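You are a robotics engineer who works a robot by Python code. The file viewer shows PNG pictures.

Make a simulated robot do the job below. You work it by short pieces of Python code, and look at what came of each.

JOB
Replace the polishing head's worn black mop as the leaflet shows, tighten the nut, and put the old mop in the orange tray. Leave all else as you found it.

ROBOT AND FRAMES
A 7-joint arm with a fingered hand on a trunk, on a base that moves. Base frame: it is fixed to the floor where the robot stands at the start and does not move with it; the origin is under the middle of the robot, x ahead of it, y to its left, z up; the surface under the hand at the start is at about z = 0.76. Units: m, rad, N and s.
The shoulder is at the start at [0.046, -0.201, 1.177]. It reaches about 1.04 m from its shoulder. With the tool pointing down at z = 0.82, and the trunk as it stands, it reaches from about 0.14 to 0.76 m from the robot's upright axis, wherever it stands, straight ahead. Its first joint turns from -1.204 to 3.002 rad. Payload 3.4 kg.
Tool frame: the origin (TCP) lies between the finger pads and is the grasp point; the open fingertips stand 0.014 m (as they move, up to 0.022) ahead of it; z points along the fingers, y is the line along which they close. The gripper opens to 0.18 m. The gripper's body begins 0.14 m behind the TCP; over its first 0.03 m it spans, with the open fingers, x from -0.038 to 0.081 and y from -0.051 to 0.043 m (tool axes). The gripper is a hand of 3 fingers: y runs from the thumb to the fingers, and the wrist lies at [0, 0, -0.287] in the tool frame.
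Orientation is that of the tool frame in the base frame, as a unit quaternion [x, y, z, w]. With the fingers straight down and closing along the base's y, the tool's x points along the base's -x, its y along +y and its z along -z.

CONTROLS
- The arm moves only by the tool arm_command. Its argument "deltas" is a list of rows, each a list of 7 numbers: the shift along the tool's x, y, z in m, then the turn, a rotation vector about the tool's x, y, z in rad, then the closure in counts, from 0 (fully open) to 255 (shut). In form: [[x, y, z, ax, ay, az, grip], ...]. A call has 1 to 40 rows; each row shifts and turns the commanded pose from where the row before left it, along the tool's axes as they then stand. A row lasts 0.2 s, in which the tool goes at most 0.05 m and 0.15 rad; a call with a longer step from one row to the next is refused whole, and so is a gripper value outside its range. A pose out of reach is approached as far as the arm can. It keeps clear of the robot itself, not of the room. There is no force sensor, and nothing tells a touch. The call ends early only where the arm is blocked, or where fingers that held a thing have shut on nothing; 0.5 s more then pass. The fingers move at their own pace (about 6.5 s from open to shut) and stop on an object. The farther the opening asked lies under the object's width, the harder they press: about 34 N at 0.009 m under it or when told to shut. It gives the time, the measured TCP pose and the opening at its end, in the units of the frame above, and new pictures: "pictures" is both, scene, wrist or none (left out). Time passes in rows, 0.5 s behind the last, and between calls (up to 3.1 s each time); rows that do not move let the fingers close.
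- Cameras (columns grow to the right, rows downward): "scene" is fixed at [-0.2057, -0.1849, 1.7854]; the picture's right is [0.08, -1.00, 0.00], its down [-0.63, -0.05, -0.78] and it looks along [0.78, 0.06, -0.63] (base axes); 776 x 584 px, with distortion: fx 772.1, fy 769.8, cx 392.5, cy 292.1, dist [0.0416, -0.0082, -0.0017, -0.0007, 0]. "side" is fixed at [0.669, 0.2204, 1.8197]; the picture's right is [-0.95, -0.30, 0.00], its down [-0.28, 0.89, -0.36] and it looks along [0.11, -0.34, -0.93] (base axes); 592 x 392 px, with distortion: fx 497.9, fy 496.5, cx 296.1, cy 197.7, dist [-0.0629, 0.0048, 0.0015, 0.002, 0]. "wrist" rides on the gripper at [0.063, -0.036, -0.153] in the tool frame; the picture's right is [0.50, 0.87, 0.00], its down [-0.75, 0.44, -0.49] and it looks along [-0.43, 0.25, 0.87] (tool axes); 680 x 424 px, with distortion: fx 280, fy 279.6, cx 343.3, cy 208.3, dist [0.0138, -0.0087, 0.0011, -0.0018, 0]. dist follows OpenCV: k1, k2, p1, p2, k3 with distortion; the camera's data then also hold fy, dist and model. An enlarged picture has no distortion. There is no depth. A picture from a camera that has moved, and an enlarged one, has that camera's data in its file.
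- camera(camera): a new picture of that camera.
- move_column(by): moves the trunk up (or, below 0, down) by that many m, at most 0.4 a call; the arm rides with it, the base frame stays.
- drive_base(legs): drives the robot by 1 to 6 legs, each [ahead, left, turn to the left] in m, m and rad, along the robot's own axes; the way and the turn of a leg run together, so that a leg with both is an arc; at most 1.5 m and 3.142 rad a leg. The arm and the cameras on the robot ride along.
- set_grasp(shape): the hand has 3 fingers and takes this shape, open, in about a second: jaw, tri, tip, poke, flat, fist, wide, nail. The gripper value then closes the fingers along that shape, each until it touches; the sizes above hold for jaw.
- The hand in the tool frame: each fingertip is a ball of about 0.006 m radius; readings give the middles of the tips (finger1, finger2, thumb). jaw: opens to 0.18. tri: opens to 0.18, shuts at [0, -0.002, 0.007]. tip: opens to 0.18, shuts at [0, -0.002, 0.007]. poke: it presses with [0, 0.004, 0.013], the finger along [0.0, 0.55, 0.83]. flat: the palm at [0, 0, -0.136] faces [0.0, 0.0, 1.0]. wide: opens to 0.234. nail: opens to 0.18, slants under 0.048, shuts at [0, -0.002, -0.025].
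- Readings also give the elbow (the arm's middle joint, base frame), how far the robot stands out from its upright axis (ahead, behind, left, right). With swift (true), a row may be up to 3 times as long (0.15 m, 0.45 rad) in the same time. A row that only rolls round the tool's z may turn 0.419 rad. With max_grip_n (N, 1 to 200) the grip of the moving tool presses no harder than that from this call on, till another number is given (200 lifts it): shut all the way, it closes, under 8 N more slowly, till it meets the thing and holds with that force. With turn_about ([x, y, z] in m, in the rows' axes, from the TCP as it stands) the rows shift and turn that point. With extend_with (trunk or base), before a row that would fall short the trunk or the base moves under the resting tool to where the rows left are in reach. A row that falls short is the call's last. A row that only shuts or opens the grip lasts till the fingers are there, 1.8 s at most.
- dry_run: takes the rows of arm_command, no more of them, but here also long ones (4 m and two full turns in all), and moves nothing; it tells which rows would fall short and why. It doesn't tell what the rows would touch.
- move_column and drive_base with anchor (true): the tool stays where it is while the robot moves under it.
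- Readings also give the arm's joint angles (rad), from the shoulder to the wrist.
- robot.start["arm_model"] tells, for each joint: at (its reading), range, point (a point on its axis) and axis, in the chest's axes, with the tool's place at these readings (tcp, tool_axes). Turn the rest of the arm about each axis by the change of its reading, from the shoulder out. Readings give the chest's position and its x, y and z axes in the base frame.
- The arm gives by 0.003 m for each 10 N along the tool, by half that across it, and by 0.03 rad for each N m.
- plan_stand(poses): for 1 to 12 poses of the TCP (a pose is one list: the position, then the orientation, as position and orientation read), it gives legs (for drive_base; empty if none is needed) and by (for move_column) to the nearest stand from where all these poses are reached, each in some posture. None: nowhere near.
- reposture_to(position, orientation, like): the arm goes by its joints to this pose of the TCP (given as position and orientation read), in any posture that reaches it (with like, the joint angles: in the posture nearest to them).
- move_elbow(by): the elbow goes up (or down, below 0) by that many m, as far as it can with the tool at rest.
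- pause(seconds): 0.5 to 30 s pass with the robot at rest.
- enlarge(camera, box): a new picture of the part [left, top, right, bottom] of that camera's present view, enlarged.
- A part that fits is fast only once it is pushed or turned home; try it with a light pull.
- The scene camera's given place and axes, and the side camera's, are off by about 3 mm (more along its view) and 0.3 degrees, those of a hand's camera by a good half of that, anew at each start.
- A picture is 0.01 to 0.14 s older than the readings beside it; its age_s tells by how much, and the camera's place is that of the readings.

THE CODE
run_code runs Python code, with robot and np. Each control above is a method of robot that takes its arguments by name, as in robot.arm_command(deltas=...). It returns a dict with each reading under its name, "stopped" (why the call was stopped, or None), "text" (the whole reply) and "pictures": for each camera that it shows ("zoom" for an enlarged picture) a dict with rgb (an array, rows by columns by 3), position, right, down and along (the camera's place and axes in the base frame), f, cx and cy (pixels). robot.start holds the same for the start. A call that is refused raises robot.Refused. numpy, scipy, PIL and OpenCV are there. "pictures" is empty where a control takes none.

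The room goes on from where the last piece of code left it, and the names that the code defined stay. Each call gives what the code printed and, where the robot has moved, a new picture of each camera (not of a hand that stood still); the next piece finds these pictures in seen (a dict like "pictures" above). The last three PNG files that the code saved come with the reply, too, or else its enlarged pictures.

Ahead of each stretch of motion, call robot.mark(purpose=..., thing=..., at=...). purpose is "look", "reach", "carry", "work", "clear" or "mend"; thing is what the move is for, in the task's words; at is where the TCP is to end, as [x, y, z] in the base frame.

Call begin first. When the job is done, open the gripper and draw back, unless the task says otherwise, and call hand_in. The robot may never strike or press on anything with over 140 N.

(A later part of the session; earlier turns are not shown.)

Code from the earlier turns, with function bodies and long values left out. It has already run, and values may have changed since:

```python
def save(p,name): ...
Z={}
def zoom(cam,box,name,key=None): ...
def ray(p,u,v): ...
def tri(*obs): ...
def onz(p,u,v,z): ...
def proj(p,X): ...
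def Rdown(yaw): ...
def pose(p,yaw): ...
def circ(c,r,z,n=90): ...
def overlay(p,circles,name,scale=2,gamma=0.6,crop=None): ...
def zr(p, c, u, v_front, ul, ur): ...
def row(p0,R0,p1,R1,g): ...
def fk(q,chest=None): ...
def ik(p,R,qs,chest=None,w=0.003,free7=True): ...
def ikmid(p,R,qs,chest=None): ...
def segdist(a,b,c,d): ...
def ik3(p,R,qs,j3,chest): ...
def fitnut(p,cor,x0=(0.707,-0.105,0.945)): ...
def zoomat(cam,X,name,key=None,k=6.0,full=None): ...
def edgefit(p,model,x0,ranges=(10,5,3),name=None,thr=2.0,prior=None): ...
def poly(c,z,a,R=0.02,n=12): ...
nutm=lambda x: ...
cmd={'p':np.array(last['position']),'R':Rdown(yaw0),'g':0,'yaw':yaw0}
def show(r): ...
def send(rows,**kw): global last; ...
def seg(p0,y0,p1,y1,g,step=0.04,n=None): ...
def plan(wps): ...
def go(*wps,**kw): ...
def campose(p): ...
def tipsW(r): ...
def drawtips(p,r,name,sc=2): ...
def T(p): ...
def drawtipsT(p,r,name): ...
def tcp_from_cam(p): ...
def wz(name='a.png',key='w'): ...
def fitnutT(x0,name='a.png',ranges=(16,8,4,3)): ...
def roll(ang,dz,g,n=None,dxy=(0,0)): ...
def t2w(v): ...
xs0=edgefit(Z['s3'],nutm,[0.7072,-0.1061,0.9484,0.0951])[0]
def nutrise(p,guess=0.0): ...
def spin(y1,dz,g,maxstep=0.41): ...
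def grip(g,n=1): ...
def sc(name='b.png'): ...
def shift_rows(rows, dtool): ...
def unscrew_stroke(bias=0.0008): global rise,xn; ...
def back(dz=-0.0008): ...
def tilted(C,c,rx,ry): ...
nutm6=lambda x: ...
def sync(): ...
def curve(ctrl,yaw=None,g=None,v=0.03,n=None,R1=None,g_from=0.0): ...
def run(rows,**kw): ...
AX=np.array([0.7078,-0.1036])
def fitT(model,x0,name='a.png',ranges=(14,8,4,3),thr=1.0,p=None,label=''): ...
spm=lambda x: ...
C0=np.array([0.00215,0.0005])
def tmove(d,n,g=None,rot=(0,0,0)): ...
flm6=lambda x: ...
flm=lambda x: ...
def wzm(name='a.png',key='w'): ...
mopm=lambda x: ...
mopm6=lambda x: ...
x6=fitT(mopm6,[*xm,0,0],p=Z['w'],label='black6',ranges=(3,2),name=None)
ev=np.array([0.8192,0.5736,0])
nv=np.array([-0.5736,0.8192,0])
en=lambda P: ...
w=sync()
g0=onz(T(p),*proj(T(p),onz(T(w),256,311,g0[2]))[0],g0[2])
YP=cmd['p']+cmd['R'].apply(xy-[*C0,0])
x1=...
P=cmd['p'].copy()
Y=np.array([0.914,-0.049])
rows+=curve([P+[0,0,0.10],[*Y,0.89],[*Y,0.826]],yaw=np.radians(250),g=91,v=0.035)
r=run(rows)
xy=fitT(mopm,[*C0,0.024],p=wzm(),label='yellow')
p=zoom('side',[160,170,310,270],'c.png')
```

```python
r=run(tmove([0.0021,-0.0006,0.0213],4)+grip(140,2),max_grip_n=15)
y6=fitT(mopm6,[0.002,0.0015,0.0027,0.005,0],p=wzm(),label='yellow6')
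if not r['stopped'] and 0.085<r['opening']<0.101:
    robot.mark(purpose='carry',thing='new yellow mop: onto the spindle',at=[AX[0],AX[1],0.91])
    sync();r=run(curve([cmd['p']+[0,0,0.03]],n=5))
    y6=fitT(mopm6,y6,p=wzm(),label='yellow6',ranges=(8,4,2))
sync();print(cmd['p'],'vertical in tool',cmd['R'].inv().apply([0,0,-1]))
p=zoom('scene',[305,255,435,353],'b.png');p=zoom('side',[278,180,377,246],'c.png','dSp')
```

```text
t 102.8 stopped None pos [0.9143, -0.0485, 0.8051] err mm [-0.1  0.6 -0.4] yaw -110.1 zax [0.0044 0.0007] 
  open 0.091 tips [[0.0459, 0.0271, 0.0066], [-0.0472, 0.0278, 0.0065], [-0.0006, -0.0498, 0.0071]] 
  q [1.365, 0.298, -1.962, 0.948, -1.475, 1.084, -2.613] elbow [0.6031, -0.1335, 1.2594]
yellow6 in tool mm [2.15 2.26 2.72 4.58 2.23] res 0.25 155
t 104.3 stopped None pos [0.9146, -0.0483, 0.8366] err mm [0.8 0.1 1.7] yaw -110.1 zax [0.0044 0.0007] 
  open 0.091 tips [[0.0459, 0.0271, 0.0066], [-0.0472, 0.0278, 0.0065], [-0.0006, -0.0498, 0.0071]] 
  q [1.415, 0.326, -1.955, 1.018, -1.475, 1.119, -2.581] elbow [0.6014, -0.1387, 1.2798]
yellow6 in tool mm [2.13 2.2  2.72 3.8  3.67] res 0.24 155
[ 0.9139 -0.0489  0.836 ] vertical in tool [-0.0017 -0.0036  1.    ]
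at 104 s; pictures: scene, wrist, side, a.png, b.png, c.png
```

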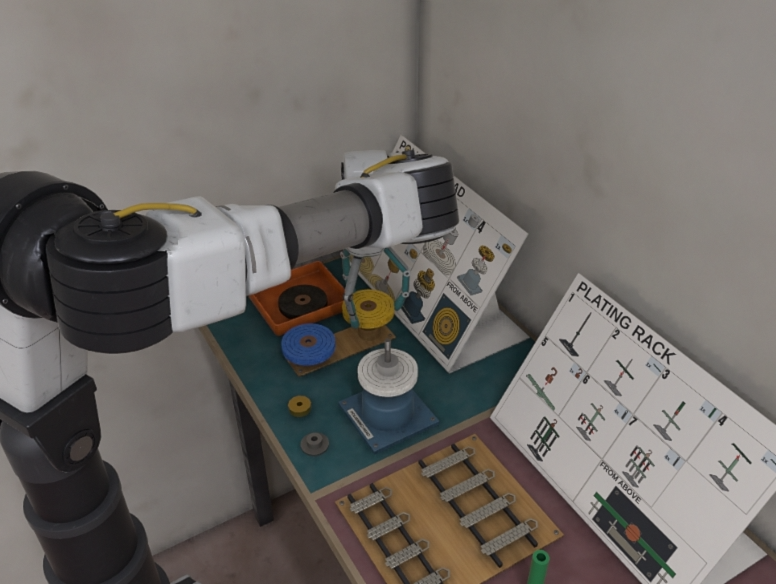

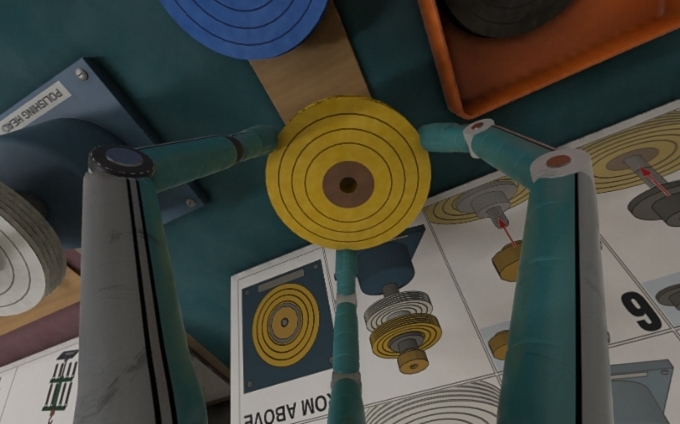

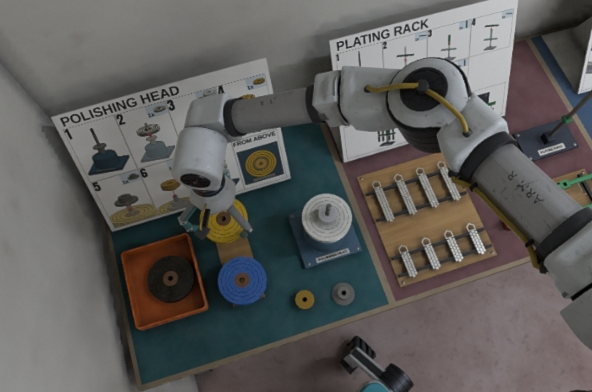

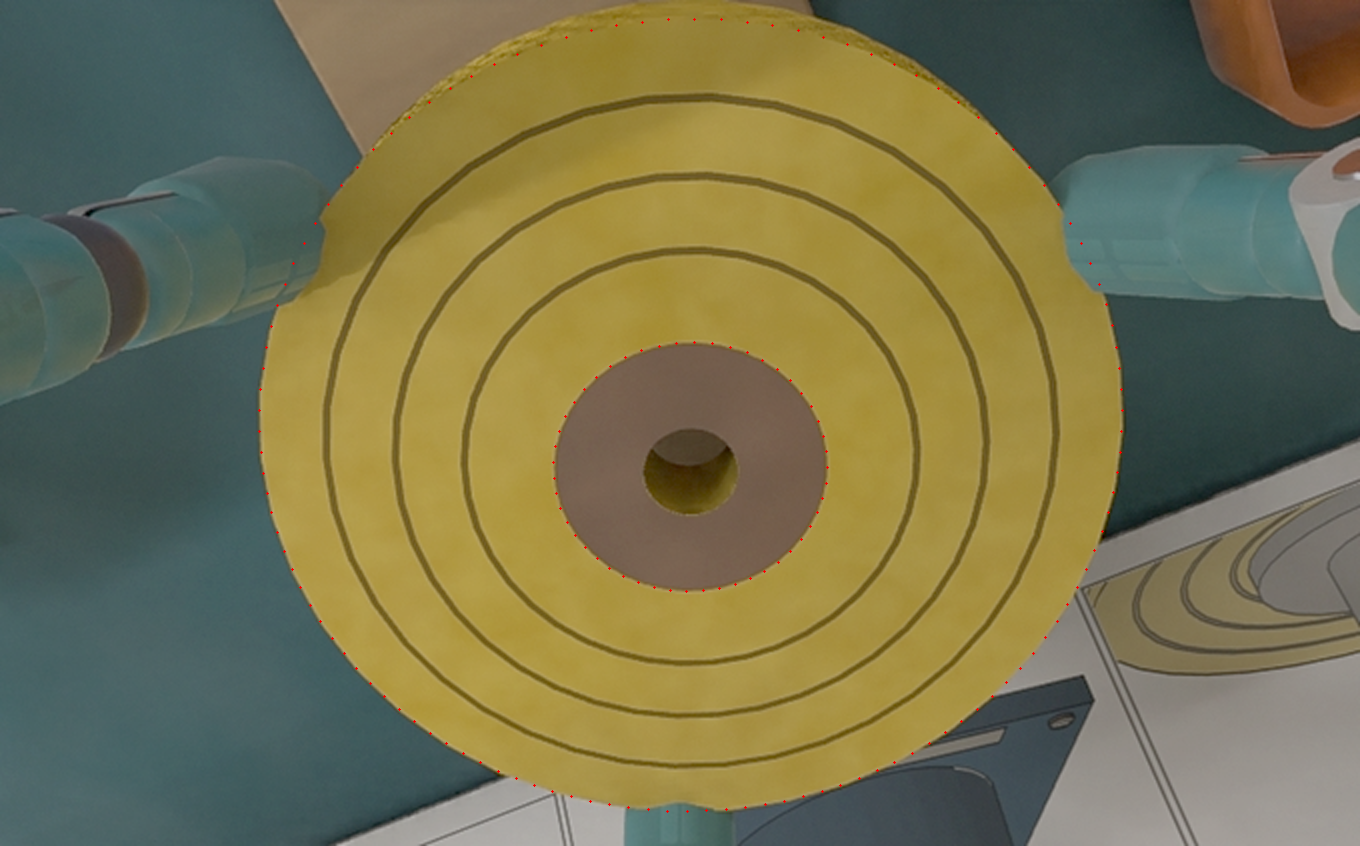

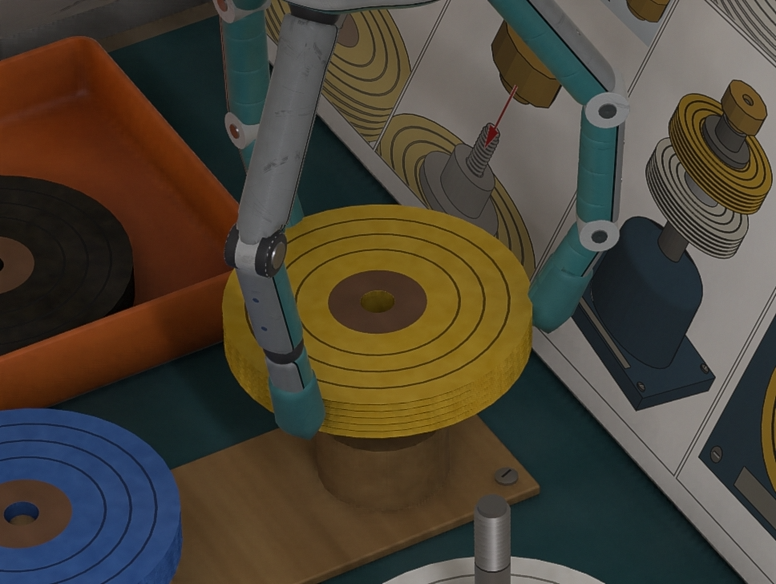

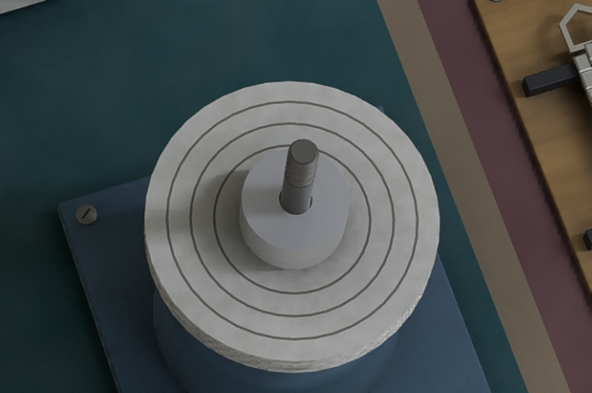

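```python
N0=np.array([0.7080,-0.1040,0.9407])
xd0=edgefit(Z['sideH'],nutm,[0.7077,-0.1051,0.9444,0.0978],ranges=(3,2))[0]
OFF={'side':N0-xd0[:3],'scene':N0-xs0[:3]}
def Cc(p,cam):
    q=dict(p);q['position']=np.array(p['position'])+OFF[cam];return q
def twoview(model,x0,ranges=(8,5,3,2),thr=1.5):
    ps=Cc(zoom('scene',[323,285,453,383],'b.png','s'),'scene');pd=Cc(zoom('side',[278,172,377,238],'c.png','d'),'side')
    obs=[]
    for p,nm in((ps,'b.png'),(pd,'c.png')):
        a=np.array(p['right']);dv=np.array(x0[:3])-p['position'];b=np.cross(dv/np.linalg.norm(dv),a)
        m=lambda u:model(np.r_[np.array(x0[:3])+u[0]*a+u[1]*b,u[2:]])
        o=edgefit(p,m,[0,0,*x0[3:]],ranges=ranges,name=nm,thr=thr)
        X=np.array(x0[:3])+o[0][0]*a+o[0][1]*b;obs.append((p,*proj(p,X)[0]));print('  res',round(o[1],2),o[2],o[0][2:],end='')
    X,e=tri(*obs);print('\n  off axis mm',np.round((X-N0)*1e3,2),e);return X
yw=np.radians(265);off=Rdown(yw).apply([y6[0]-C0[0],y6[1]-C0[1],0])[:2];A=N0[:2]-off
P=cmd['p'].copy()
rows=curve([P+[-0.005,0.0,0.09],[0.87,-0.06,1.02],[*A,1.02],[*A,0.975]],yaw=yw,v=0.035)+curve([[*A,0.9595]],n=4)
r=run(rows)
y6=fitT(mopm6,y6,p=wzm(),label='yellow6',ranges=(8,4,2));sync();print(cmd['p'],cmd['R'].apply([0,0,1]))
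X=twoview(mopm,[*N0[:2],cmd['p'][2]-y6[2]])
p=zoom('wrist',[291,150,405,221],'a.png','wh')
```

```text
t 107.8 stopped None pos [0.7056, -0.102, 0.9617] err mm [-0.7  1.8  2.2] yaw -94.9 zax [-0.0087 -0.0053] 
  open 0.0909 tips [[0.0452, 0.0266, 0.0069], [-0.0466, 0.027, 0.0078], [-0.0006, -0.0498, 0.0071]] 
  q [1.714, 0.913, -2.014, 1.834, -1.58, 1.239, -2.642] elbow [0.4169, -0.2571, 1.3701]
yellow6 in tool mm [2.07 2.43 2.78 4.21 2.43] res 0.25 151
[ 0.706  -0.1033  0.9617] [-0.0088 -0.0057 -0.9999]
  res 0.59 115 []  res 0.29 124 []
  off axis mm [ 0.33  0.17 17.68] [0.0001, 0.0001]
at 108 s; pictures: scene, wrist, side, b.png, c.png, a.png
```

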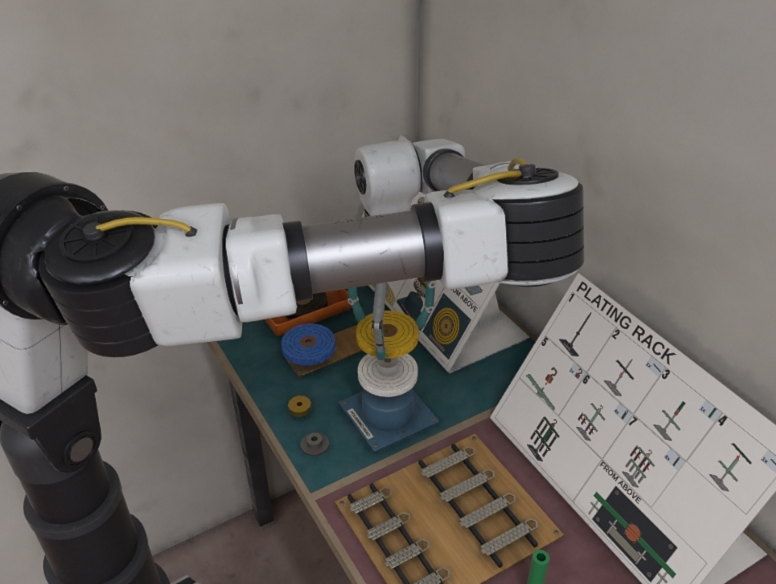

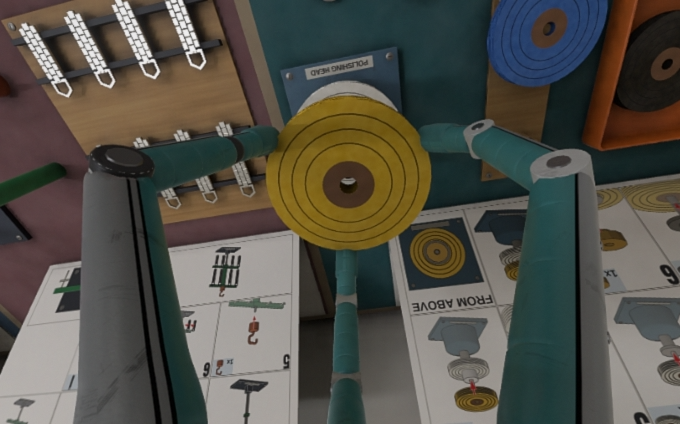

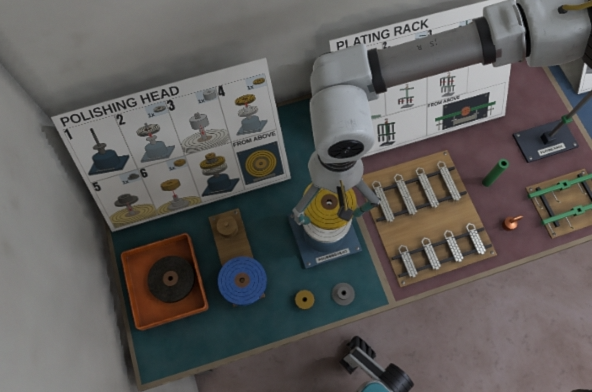

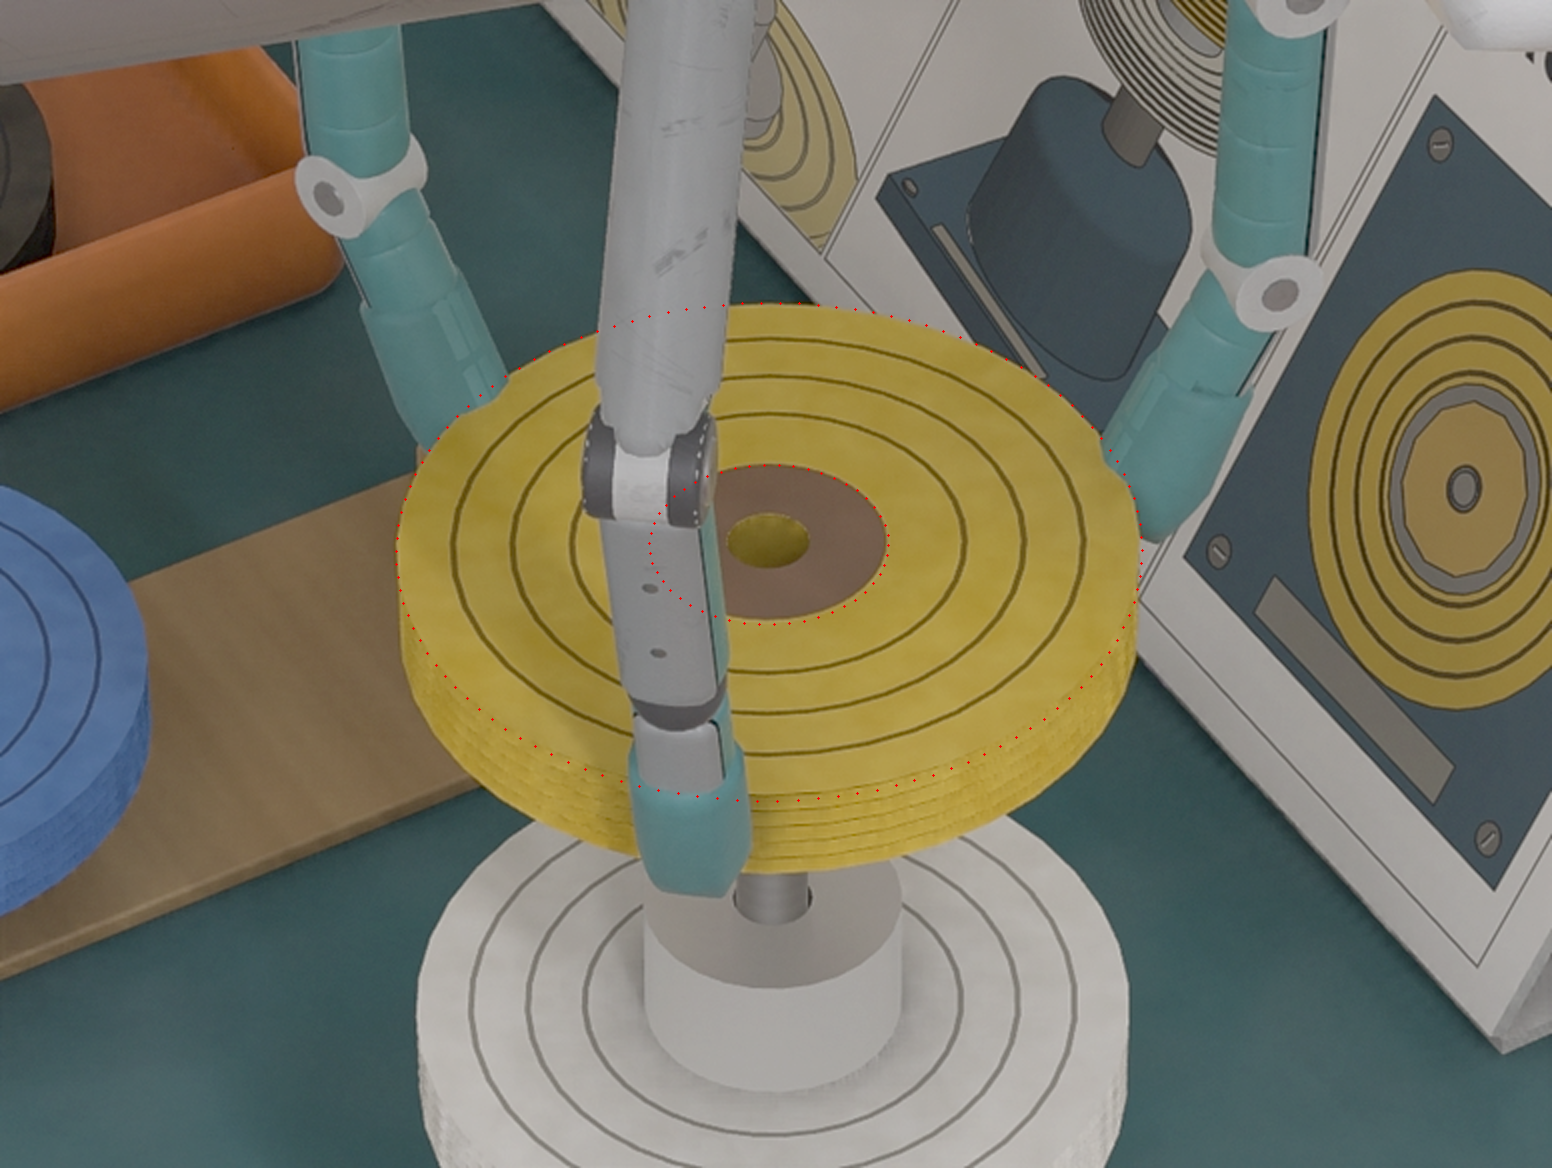

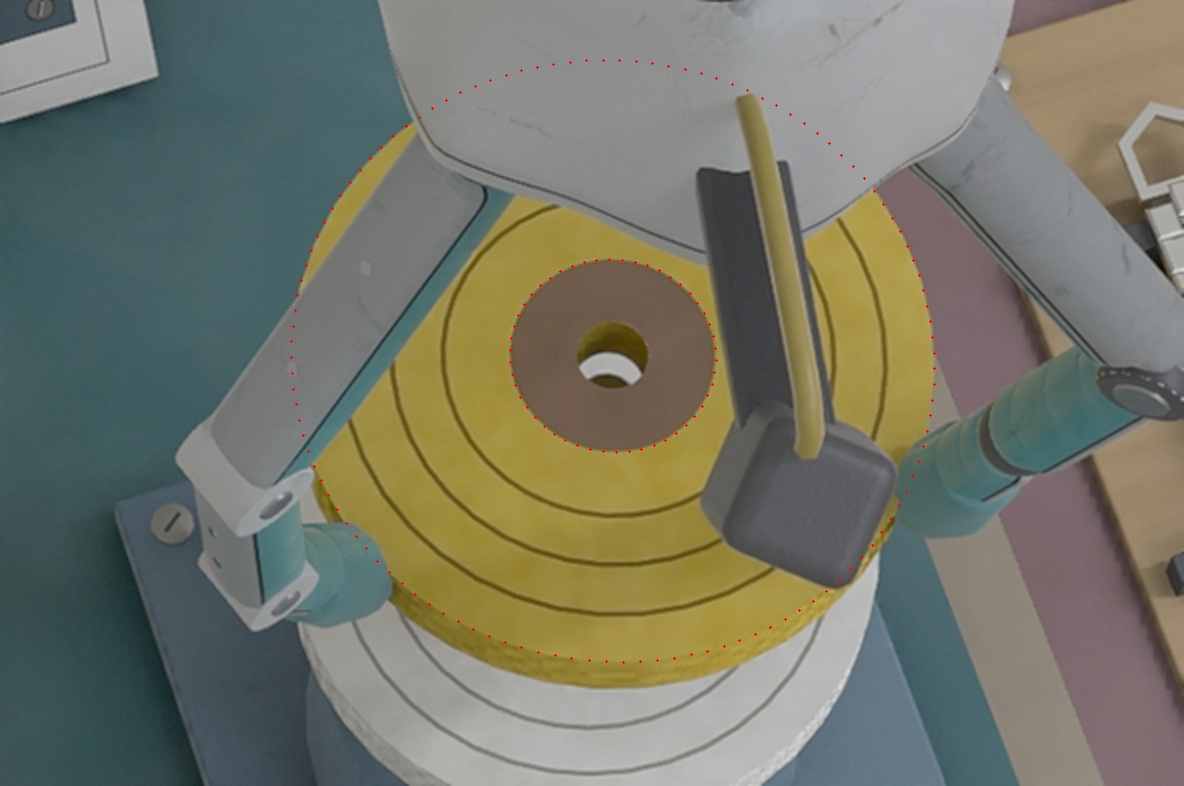

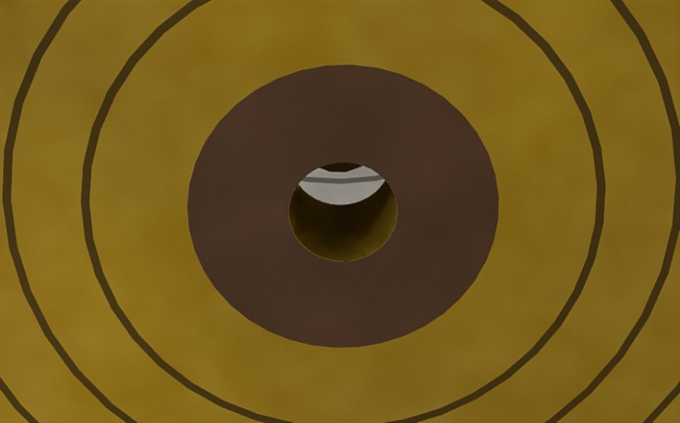

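```python
def wmove(d,n,g=None):
    g=cmd['g'] if g is None else g;cmd['g']=g;cmd['p']=cmd['p']+np.array(d)
    t=cmd['R'].inv().apply(np.array(d))/n
    return [[*map(float,t),0.,0.,0.,float(g)] for _ in range(n)]
r=run(wmove([-0.0002,-0.0001,-0.010],5))
y1=fitT(mopm6,y6,p=wzm(),label='yellow6',ranges=(8,4,2));sync();print(cmd['p'],cmd['R'].apply([0,0,1]))
X=twoview(mopm,[*N0[:2],X[2]-0.010])
p=zoom('wrist',[291,150,405,221],'a.png','wh')
```

```text
t 109.2 stopped None pos [0.7076, -0.1036, 0.9526] err mm [ 1.8 -0.2  0.9] yaw -94.9 zax [-0.0087 -0.0053] 
  open 0.0909 tips [[0.0452, 0.0266, 0.0069], [-0.0466, 0.027, 0.0078], [-0.0006, -0.0498, 0.0071]] 
  q [1.696, 0.909, -2.018, 1.822, -1.592, 1.223, -2.644] elbow [0.4183, -0.2571, 1.3681]
yellow6 in tool mm [2.09 2.36 2.77 4.83 2.13] res 0.23 150
[ 0.7067 -0.104   0.9516] [-0.0088 -0.0036 -1.    ]
  res 0.44 102 []  res 0.33 118 []
  off axis mm [ 0.8  -0.56  7.66] [0.0001, 0.0001]
at 109 s; pictures: scene, wrist, side, b.png, c.png, a.png
```

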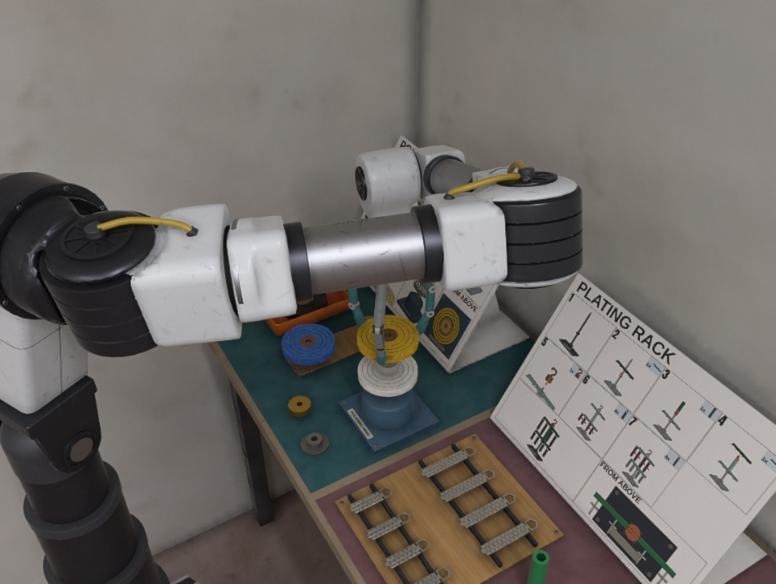

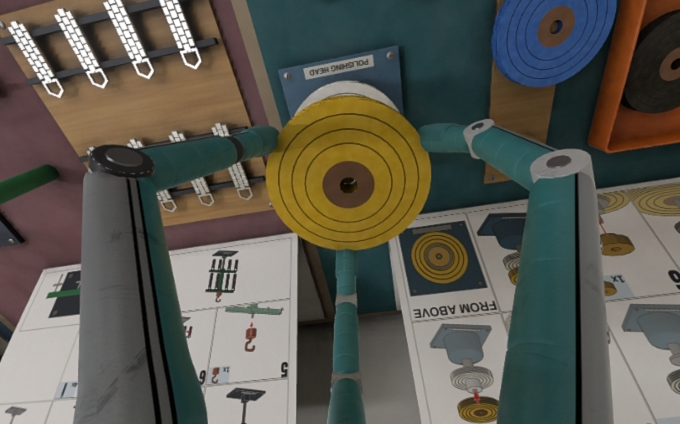

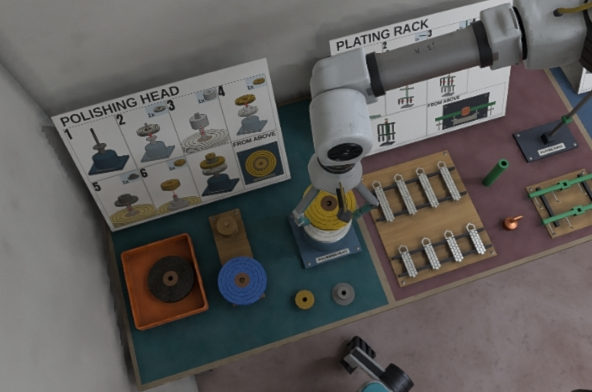

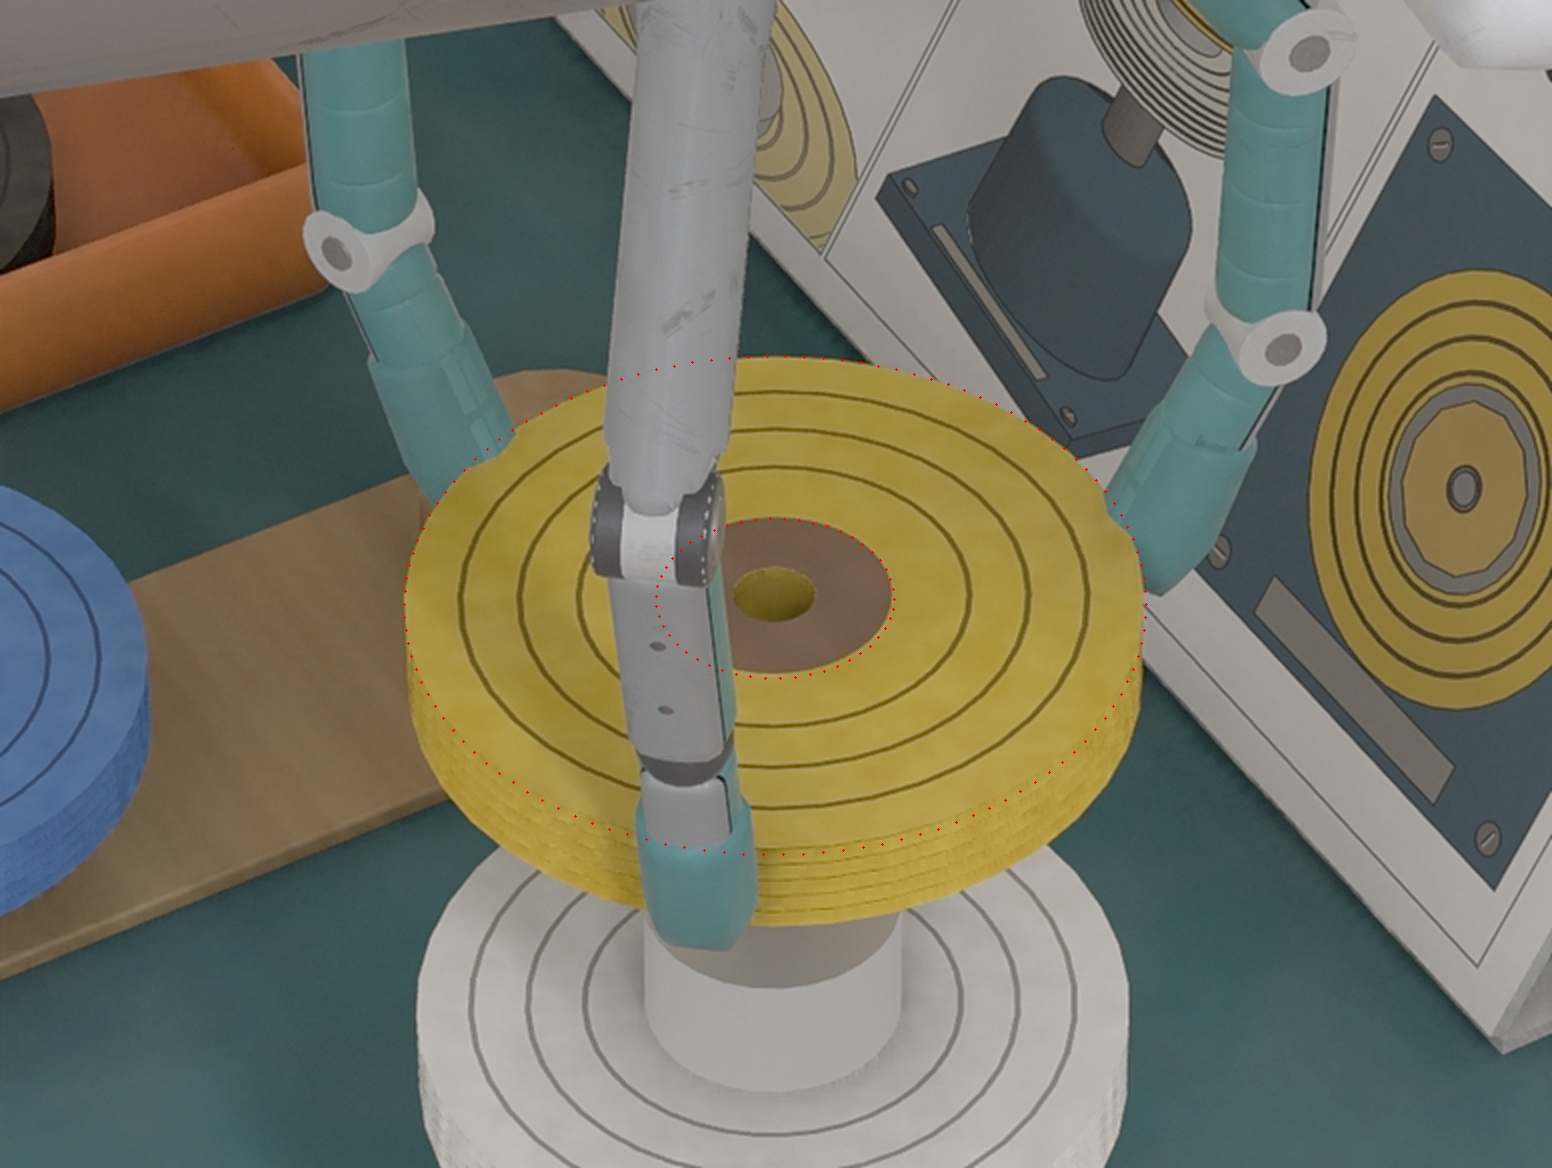

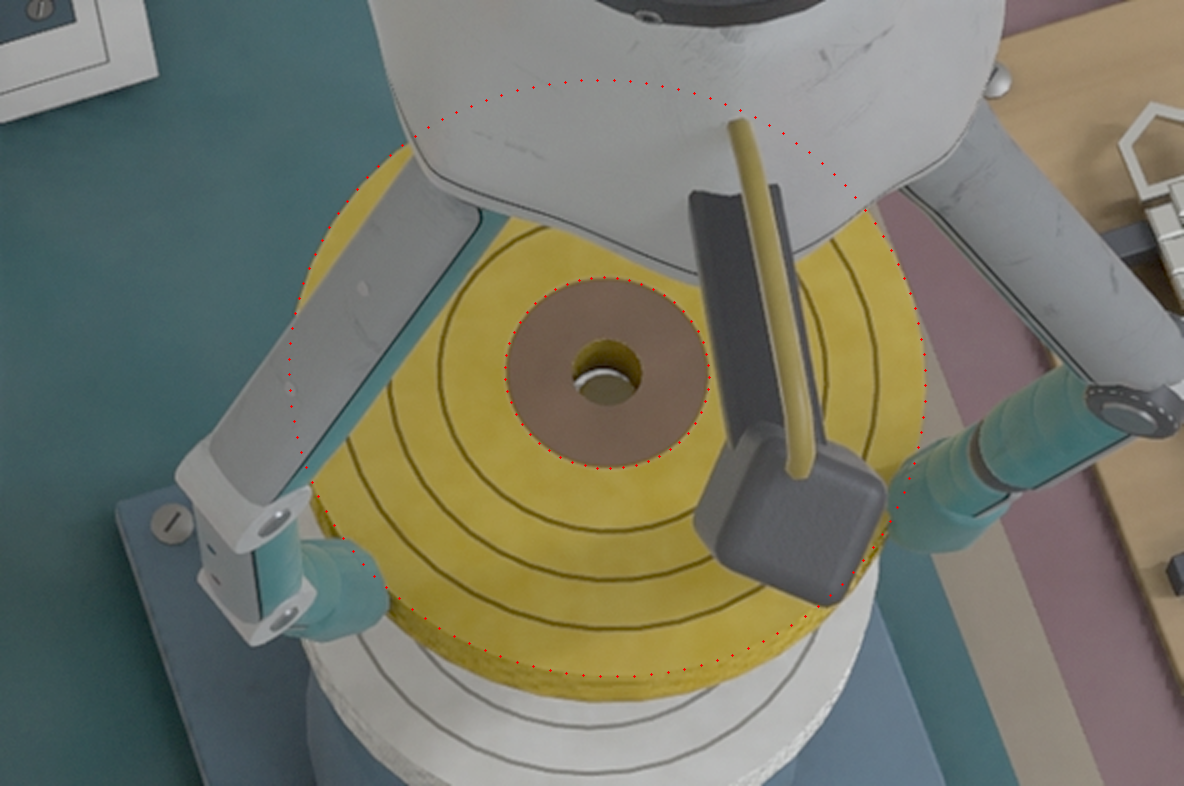

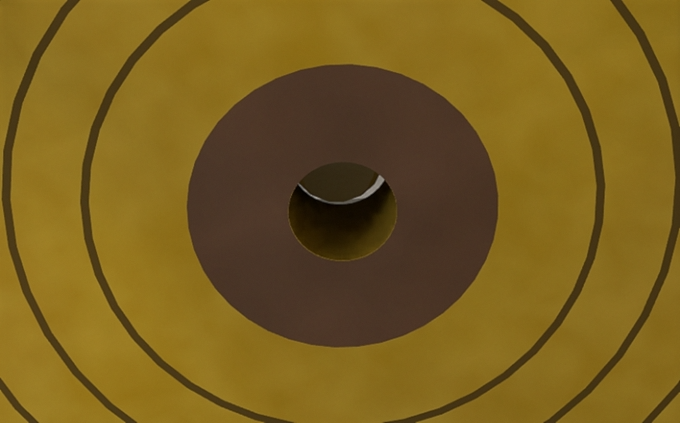

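```python
P=cmd['p'].copy()
r=run(curve([P+[-0.0009,0.0004,-0.004],P+[-0.0009,0.0004,-0.0418]],n=10,R1=0.5*(cmd['R']*Rdown(cmd['yaw']).inv()).as_rotvec()))
y1=fitT(mopm6,y6,p=wzm(),label='yellow6',ranges=(8,4,2));sync();print(cmd['p'],cmd['R'].apply([0,0,1]))
X=twoview(mopm,[*N0[:2],X[2]-0.0415])
```

```text
t 111.5 stopped None pos [0.7065, -0.1027, 0.9111] err mm [0.7 0.9 1.3] yaw -94.9 zax [-0.0029 -0.0027] 
  open 0.0909 tips [[0.0452, 0.0266, 0.0069], [-0.047, 0.0286, 0.0075], [-0.0006, -0.0498, 0.0071]] 
  q [1.641, 0.885, -2.056, 1.792, -1.637, 1.143, -2.632] elbow [0.4281, -0.2595, 1.3524]
yellow6 in tool mm [1.92 2.29 2.63 2.93 2.84] res 0.24 151
[ 0.7066 -0.1035  0.9105] [-0.0027 -0.0036 -1.    ]
  res 0.53 136 []  res 0.24 125 []
  off axis mm [  0.2    0.65 -32.35] [0.0, 0.0]
at 111 s; pictures: scene, wrist, side, a.png, b.png, c.png
```

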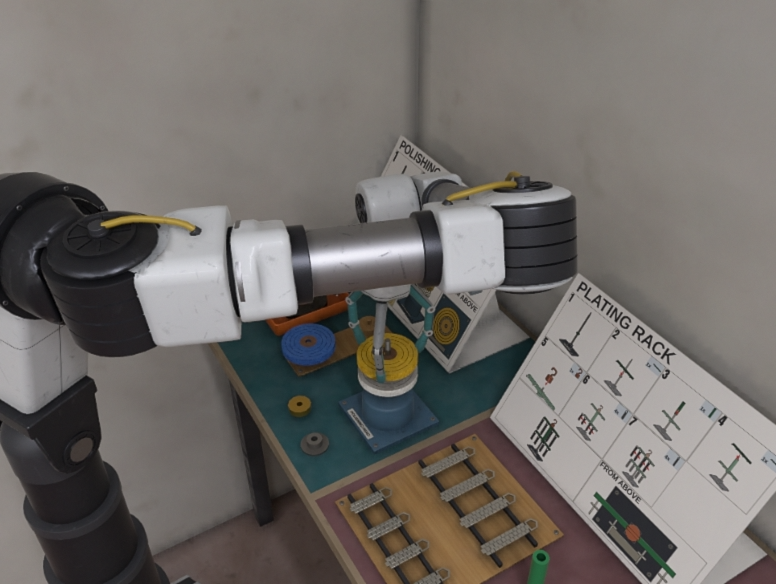

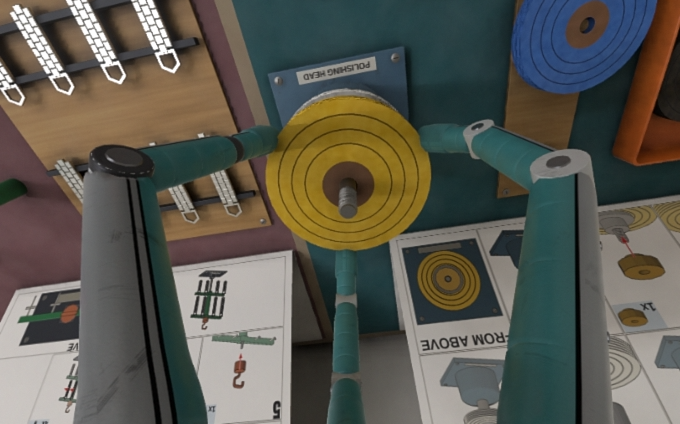

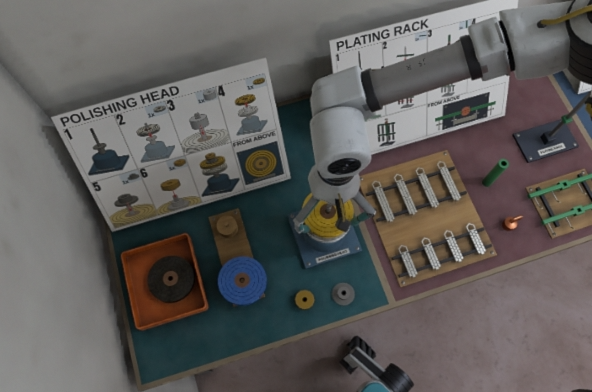

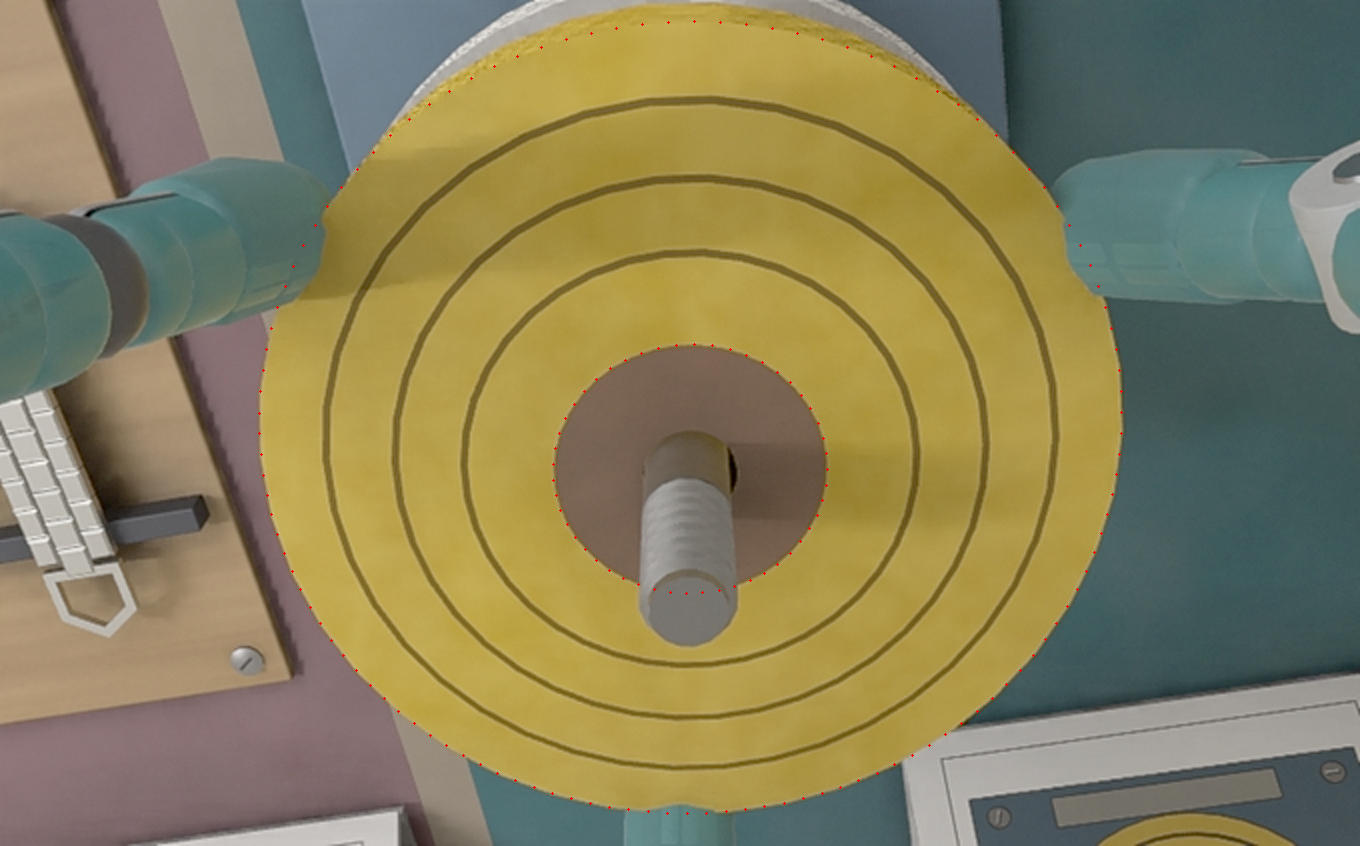

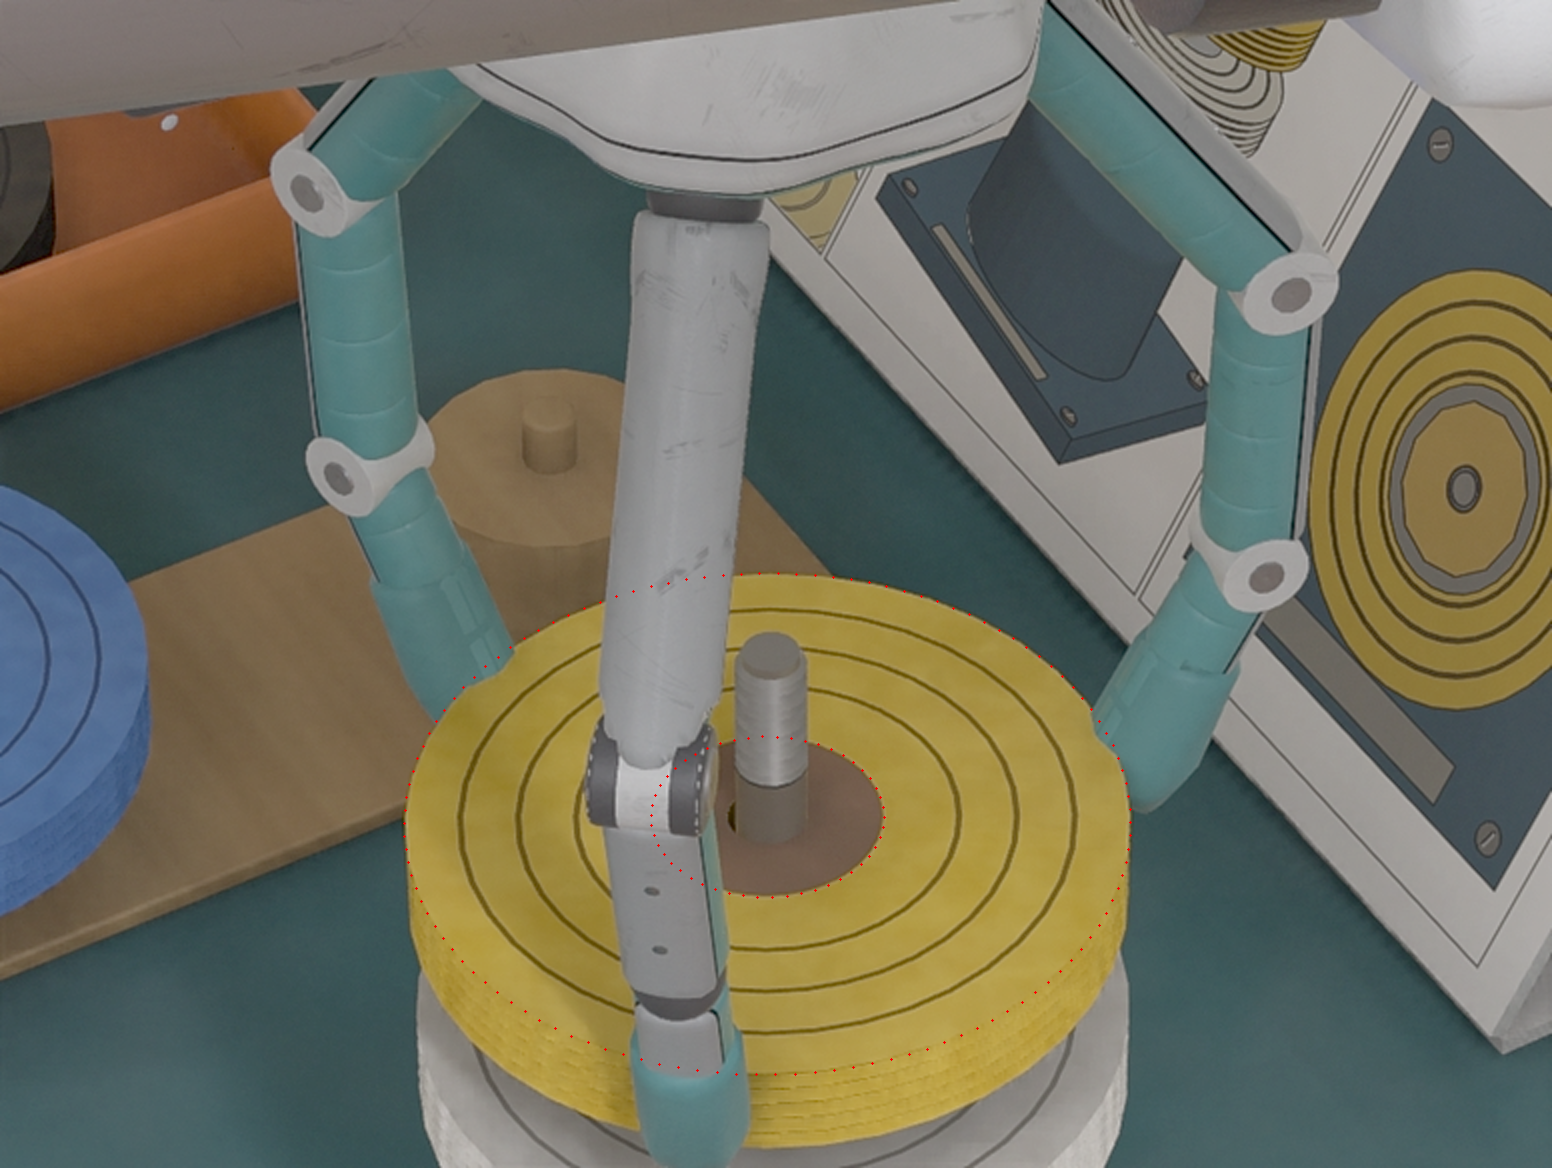

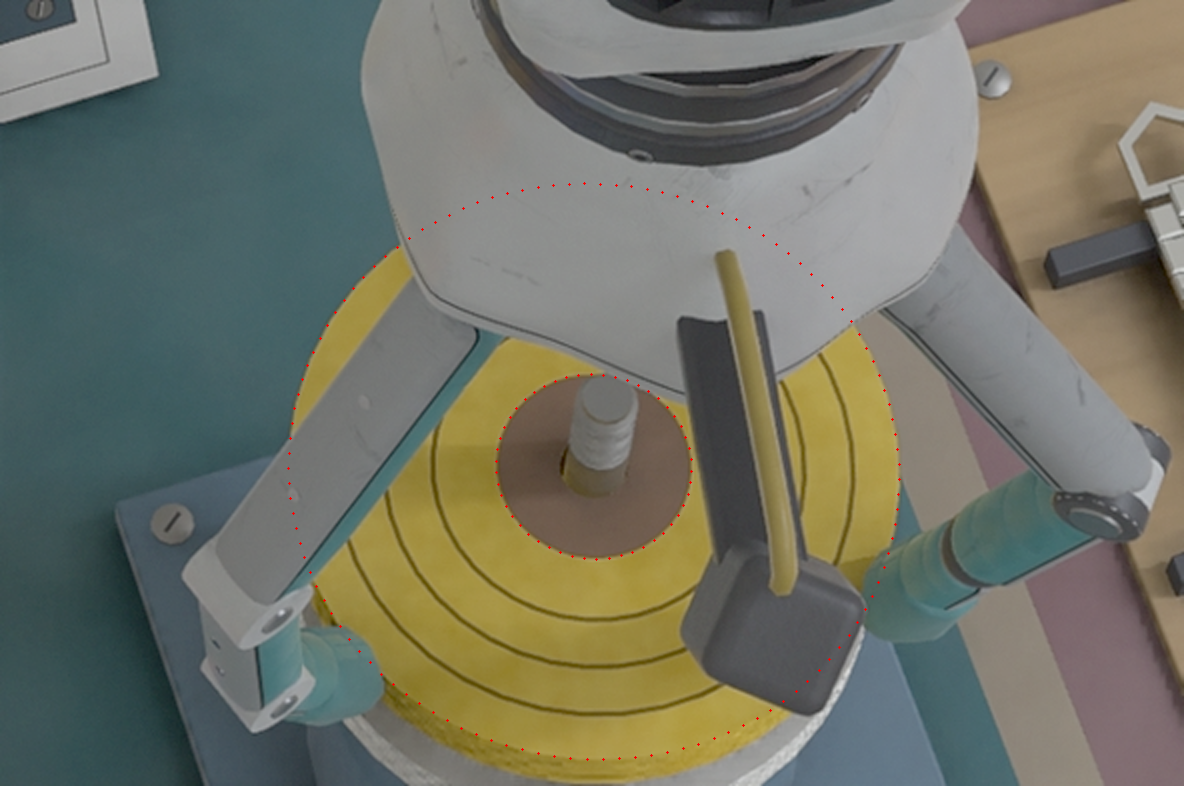

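```python
r=run(wmove([0,-0.0003,-0.0022],2)+grip(98))
X=twoview(mopm,[*N0[:2],N0[2]-0.034]);sync()
if X[2]-N0[2]<-0.0333:
    F=np.array([0.6307,0.0145]);P=cmd['p'].copy()
    robot.mark(purpose='reach',thing='flange',at=[F[0],F[1],0.78])
    rows=curve([P+[0,0,0.09],P+[0,0,0.12],[*F,1.03],[*F,0.93],[*F,0.797]],yaw=np.radians(268),g=187,g_from=0.1,v=0.026)
    print(len(rows));r=run(rows)
    xf=fitT(flm,[*C0,0.022],label='flange',ranges=(22,12,6,3));sync();print(cmd['p'],cmd['R'].apply([0,0,1]))
    p=zoom('scene',[323,310,453,408],'b.png');p=zoomat('scene',[0.633,0.014,0.78],'c.png','s')
```

```text
t 113.4 stopped None pos [0.707, -0.1027, 0.9079] err mm [ 0.4  1.1 -0.4] yaw -94.9 zax [-0.0001 -0.0028] 
  open 0.1123 tips [[0.0545, 0.0304, 0.0074], [-0.0542, 0.031, 0.0071], [0.0007, -0.0618, 0.0081]] 
  q [1.635, 0.883, -2.056, 1.789, -1.639, 1.138, -2.634] elbow [0.4269, -0.2568, 1.3504]
  res 0.3 145 []  res 0.28 119 []
  off axis mm [  0.3    0.39 -33.47] [0.0001, 0.0001]
19
t 117.7 stopped None pos [0.6309, 0.0129, 0.7964] err mm [ 0.2 -1.6 -0.6] yaw -91.9 zax [-0.0043 -0.0013] 
  open 0.0479 tips [[0.0263, 0.0153, 0.0068], [-0.0265, 0.0149, 0.0073], [0.0, -0.0303, 0.0082]] 
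  q [1.422, 0.728, -2.142, 1.963, -1.988, 1.019, -2.21] elbow [0.4758, -0.2329, 1.283]
flange in tool mm [ 2.17  1.57 22.6 ] res 0.22 137
[0.6306 0.0131 0.7965] [-0.0033 -0.0008 -1.    ]
at 118 s; pictures: scene, wrist, side, a.png, b.png, c.png
```

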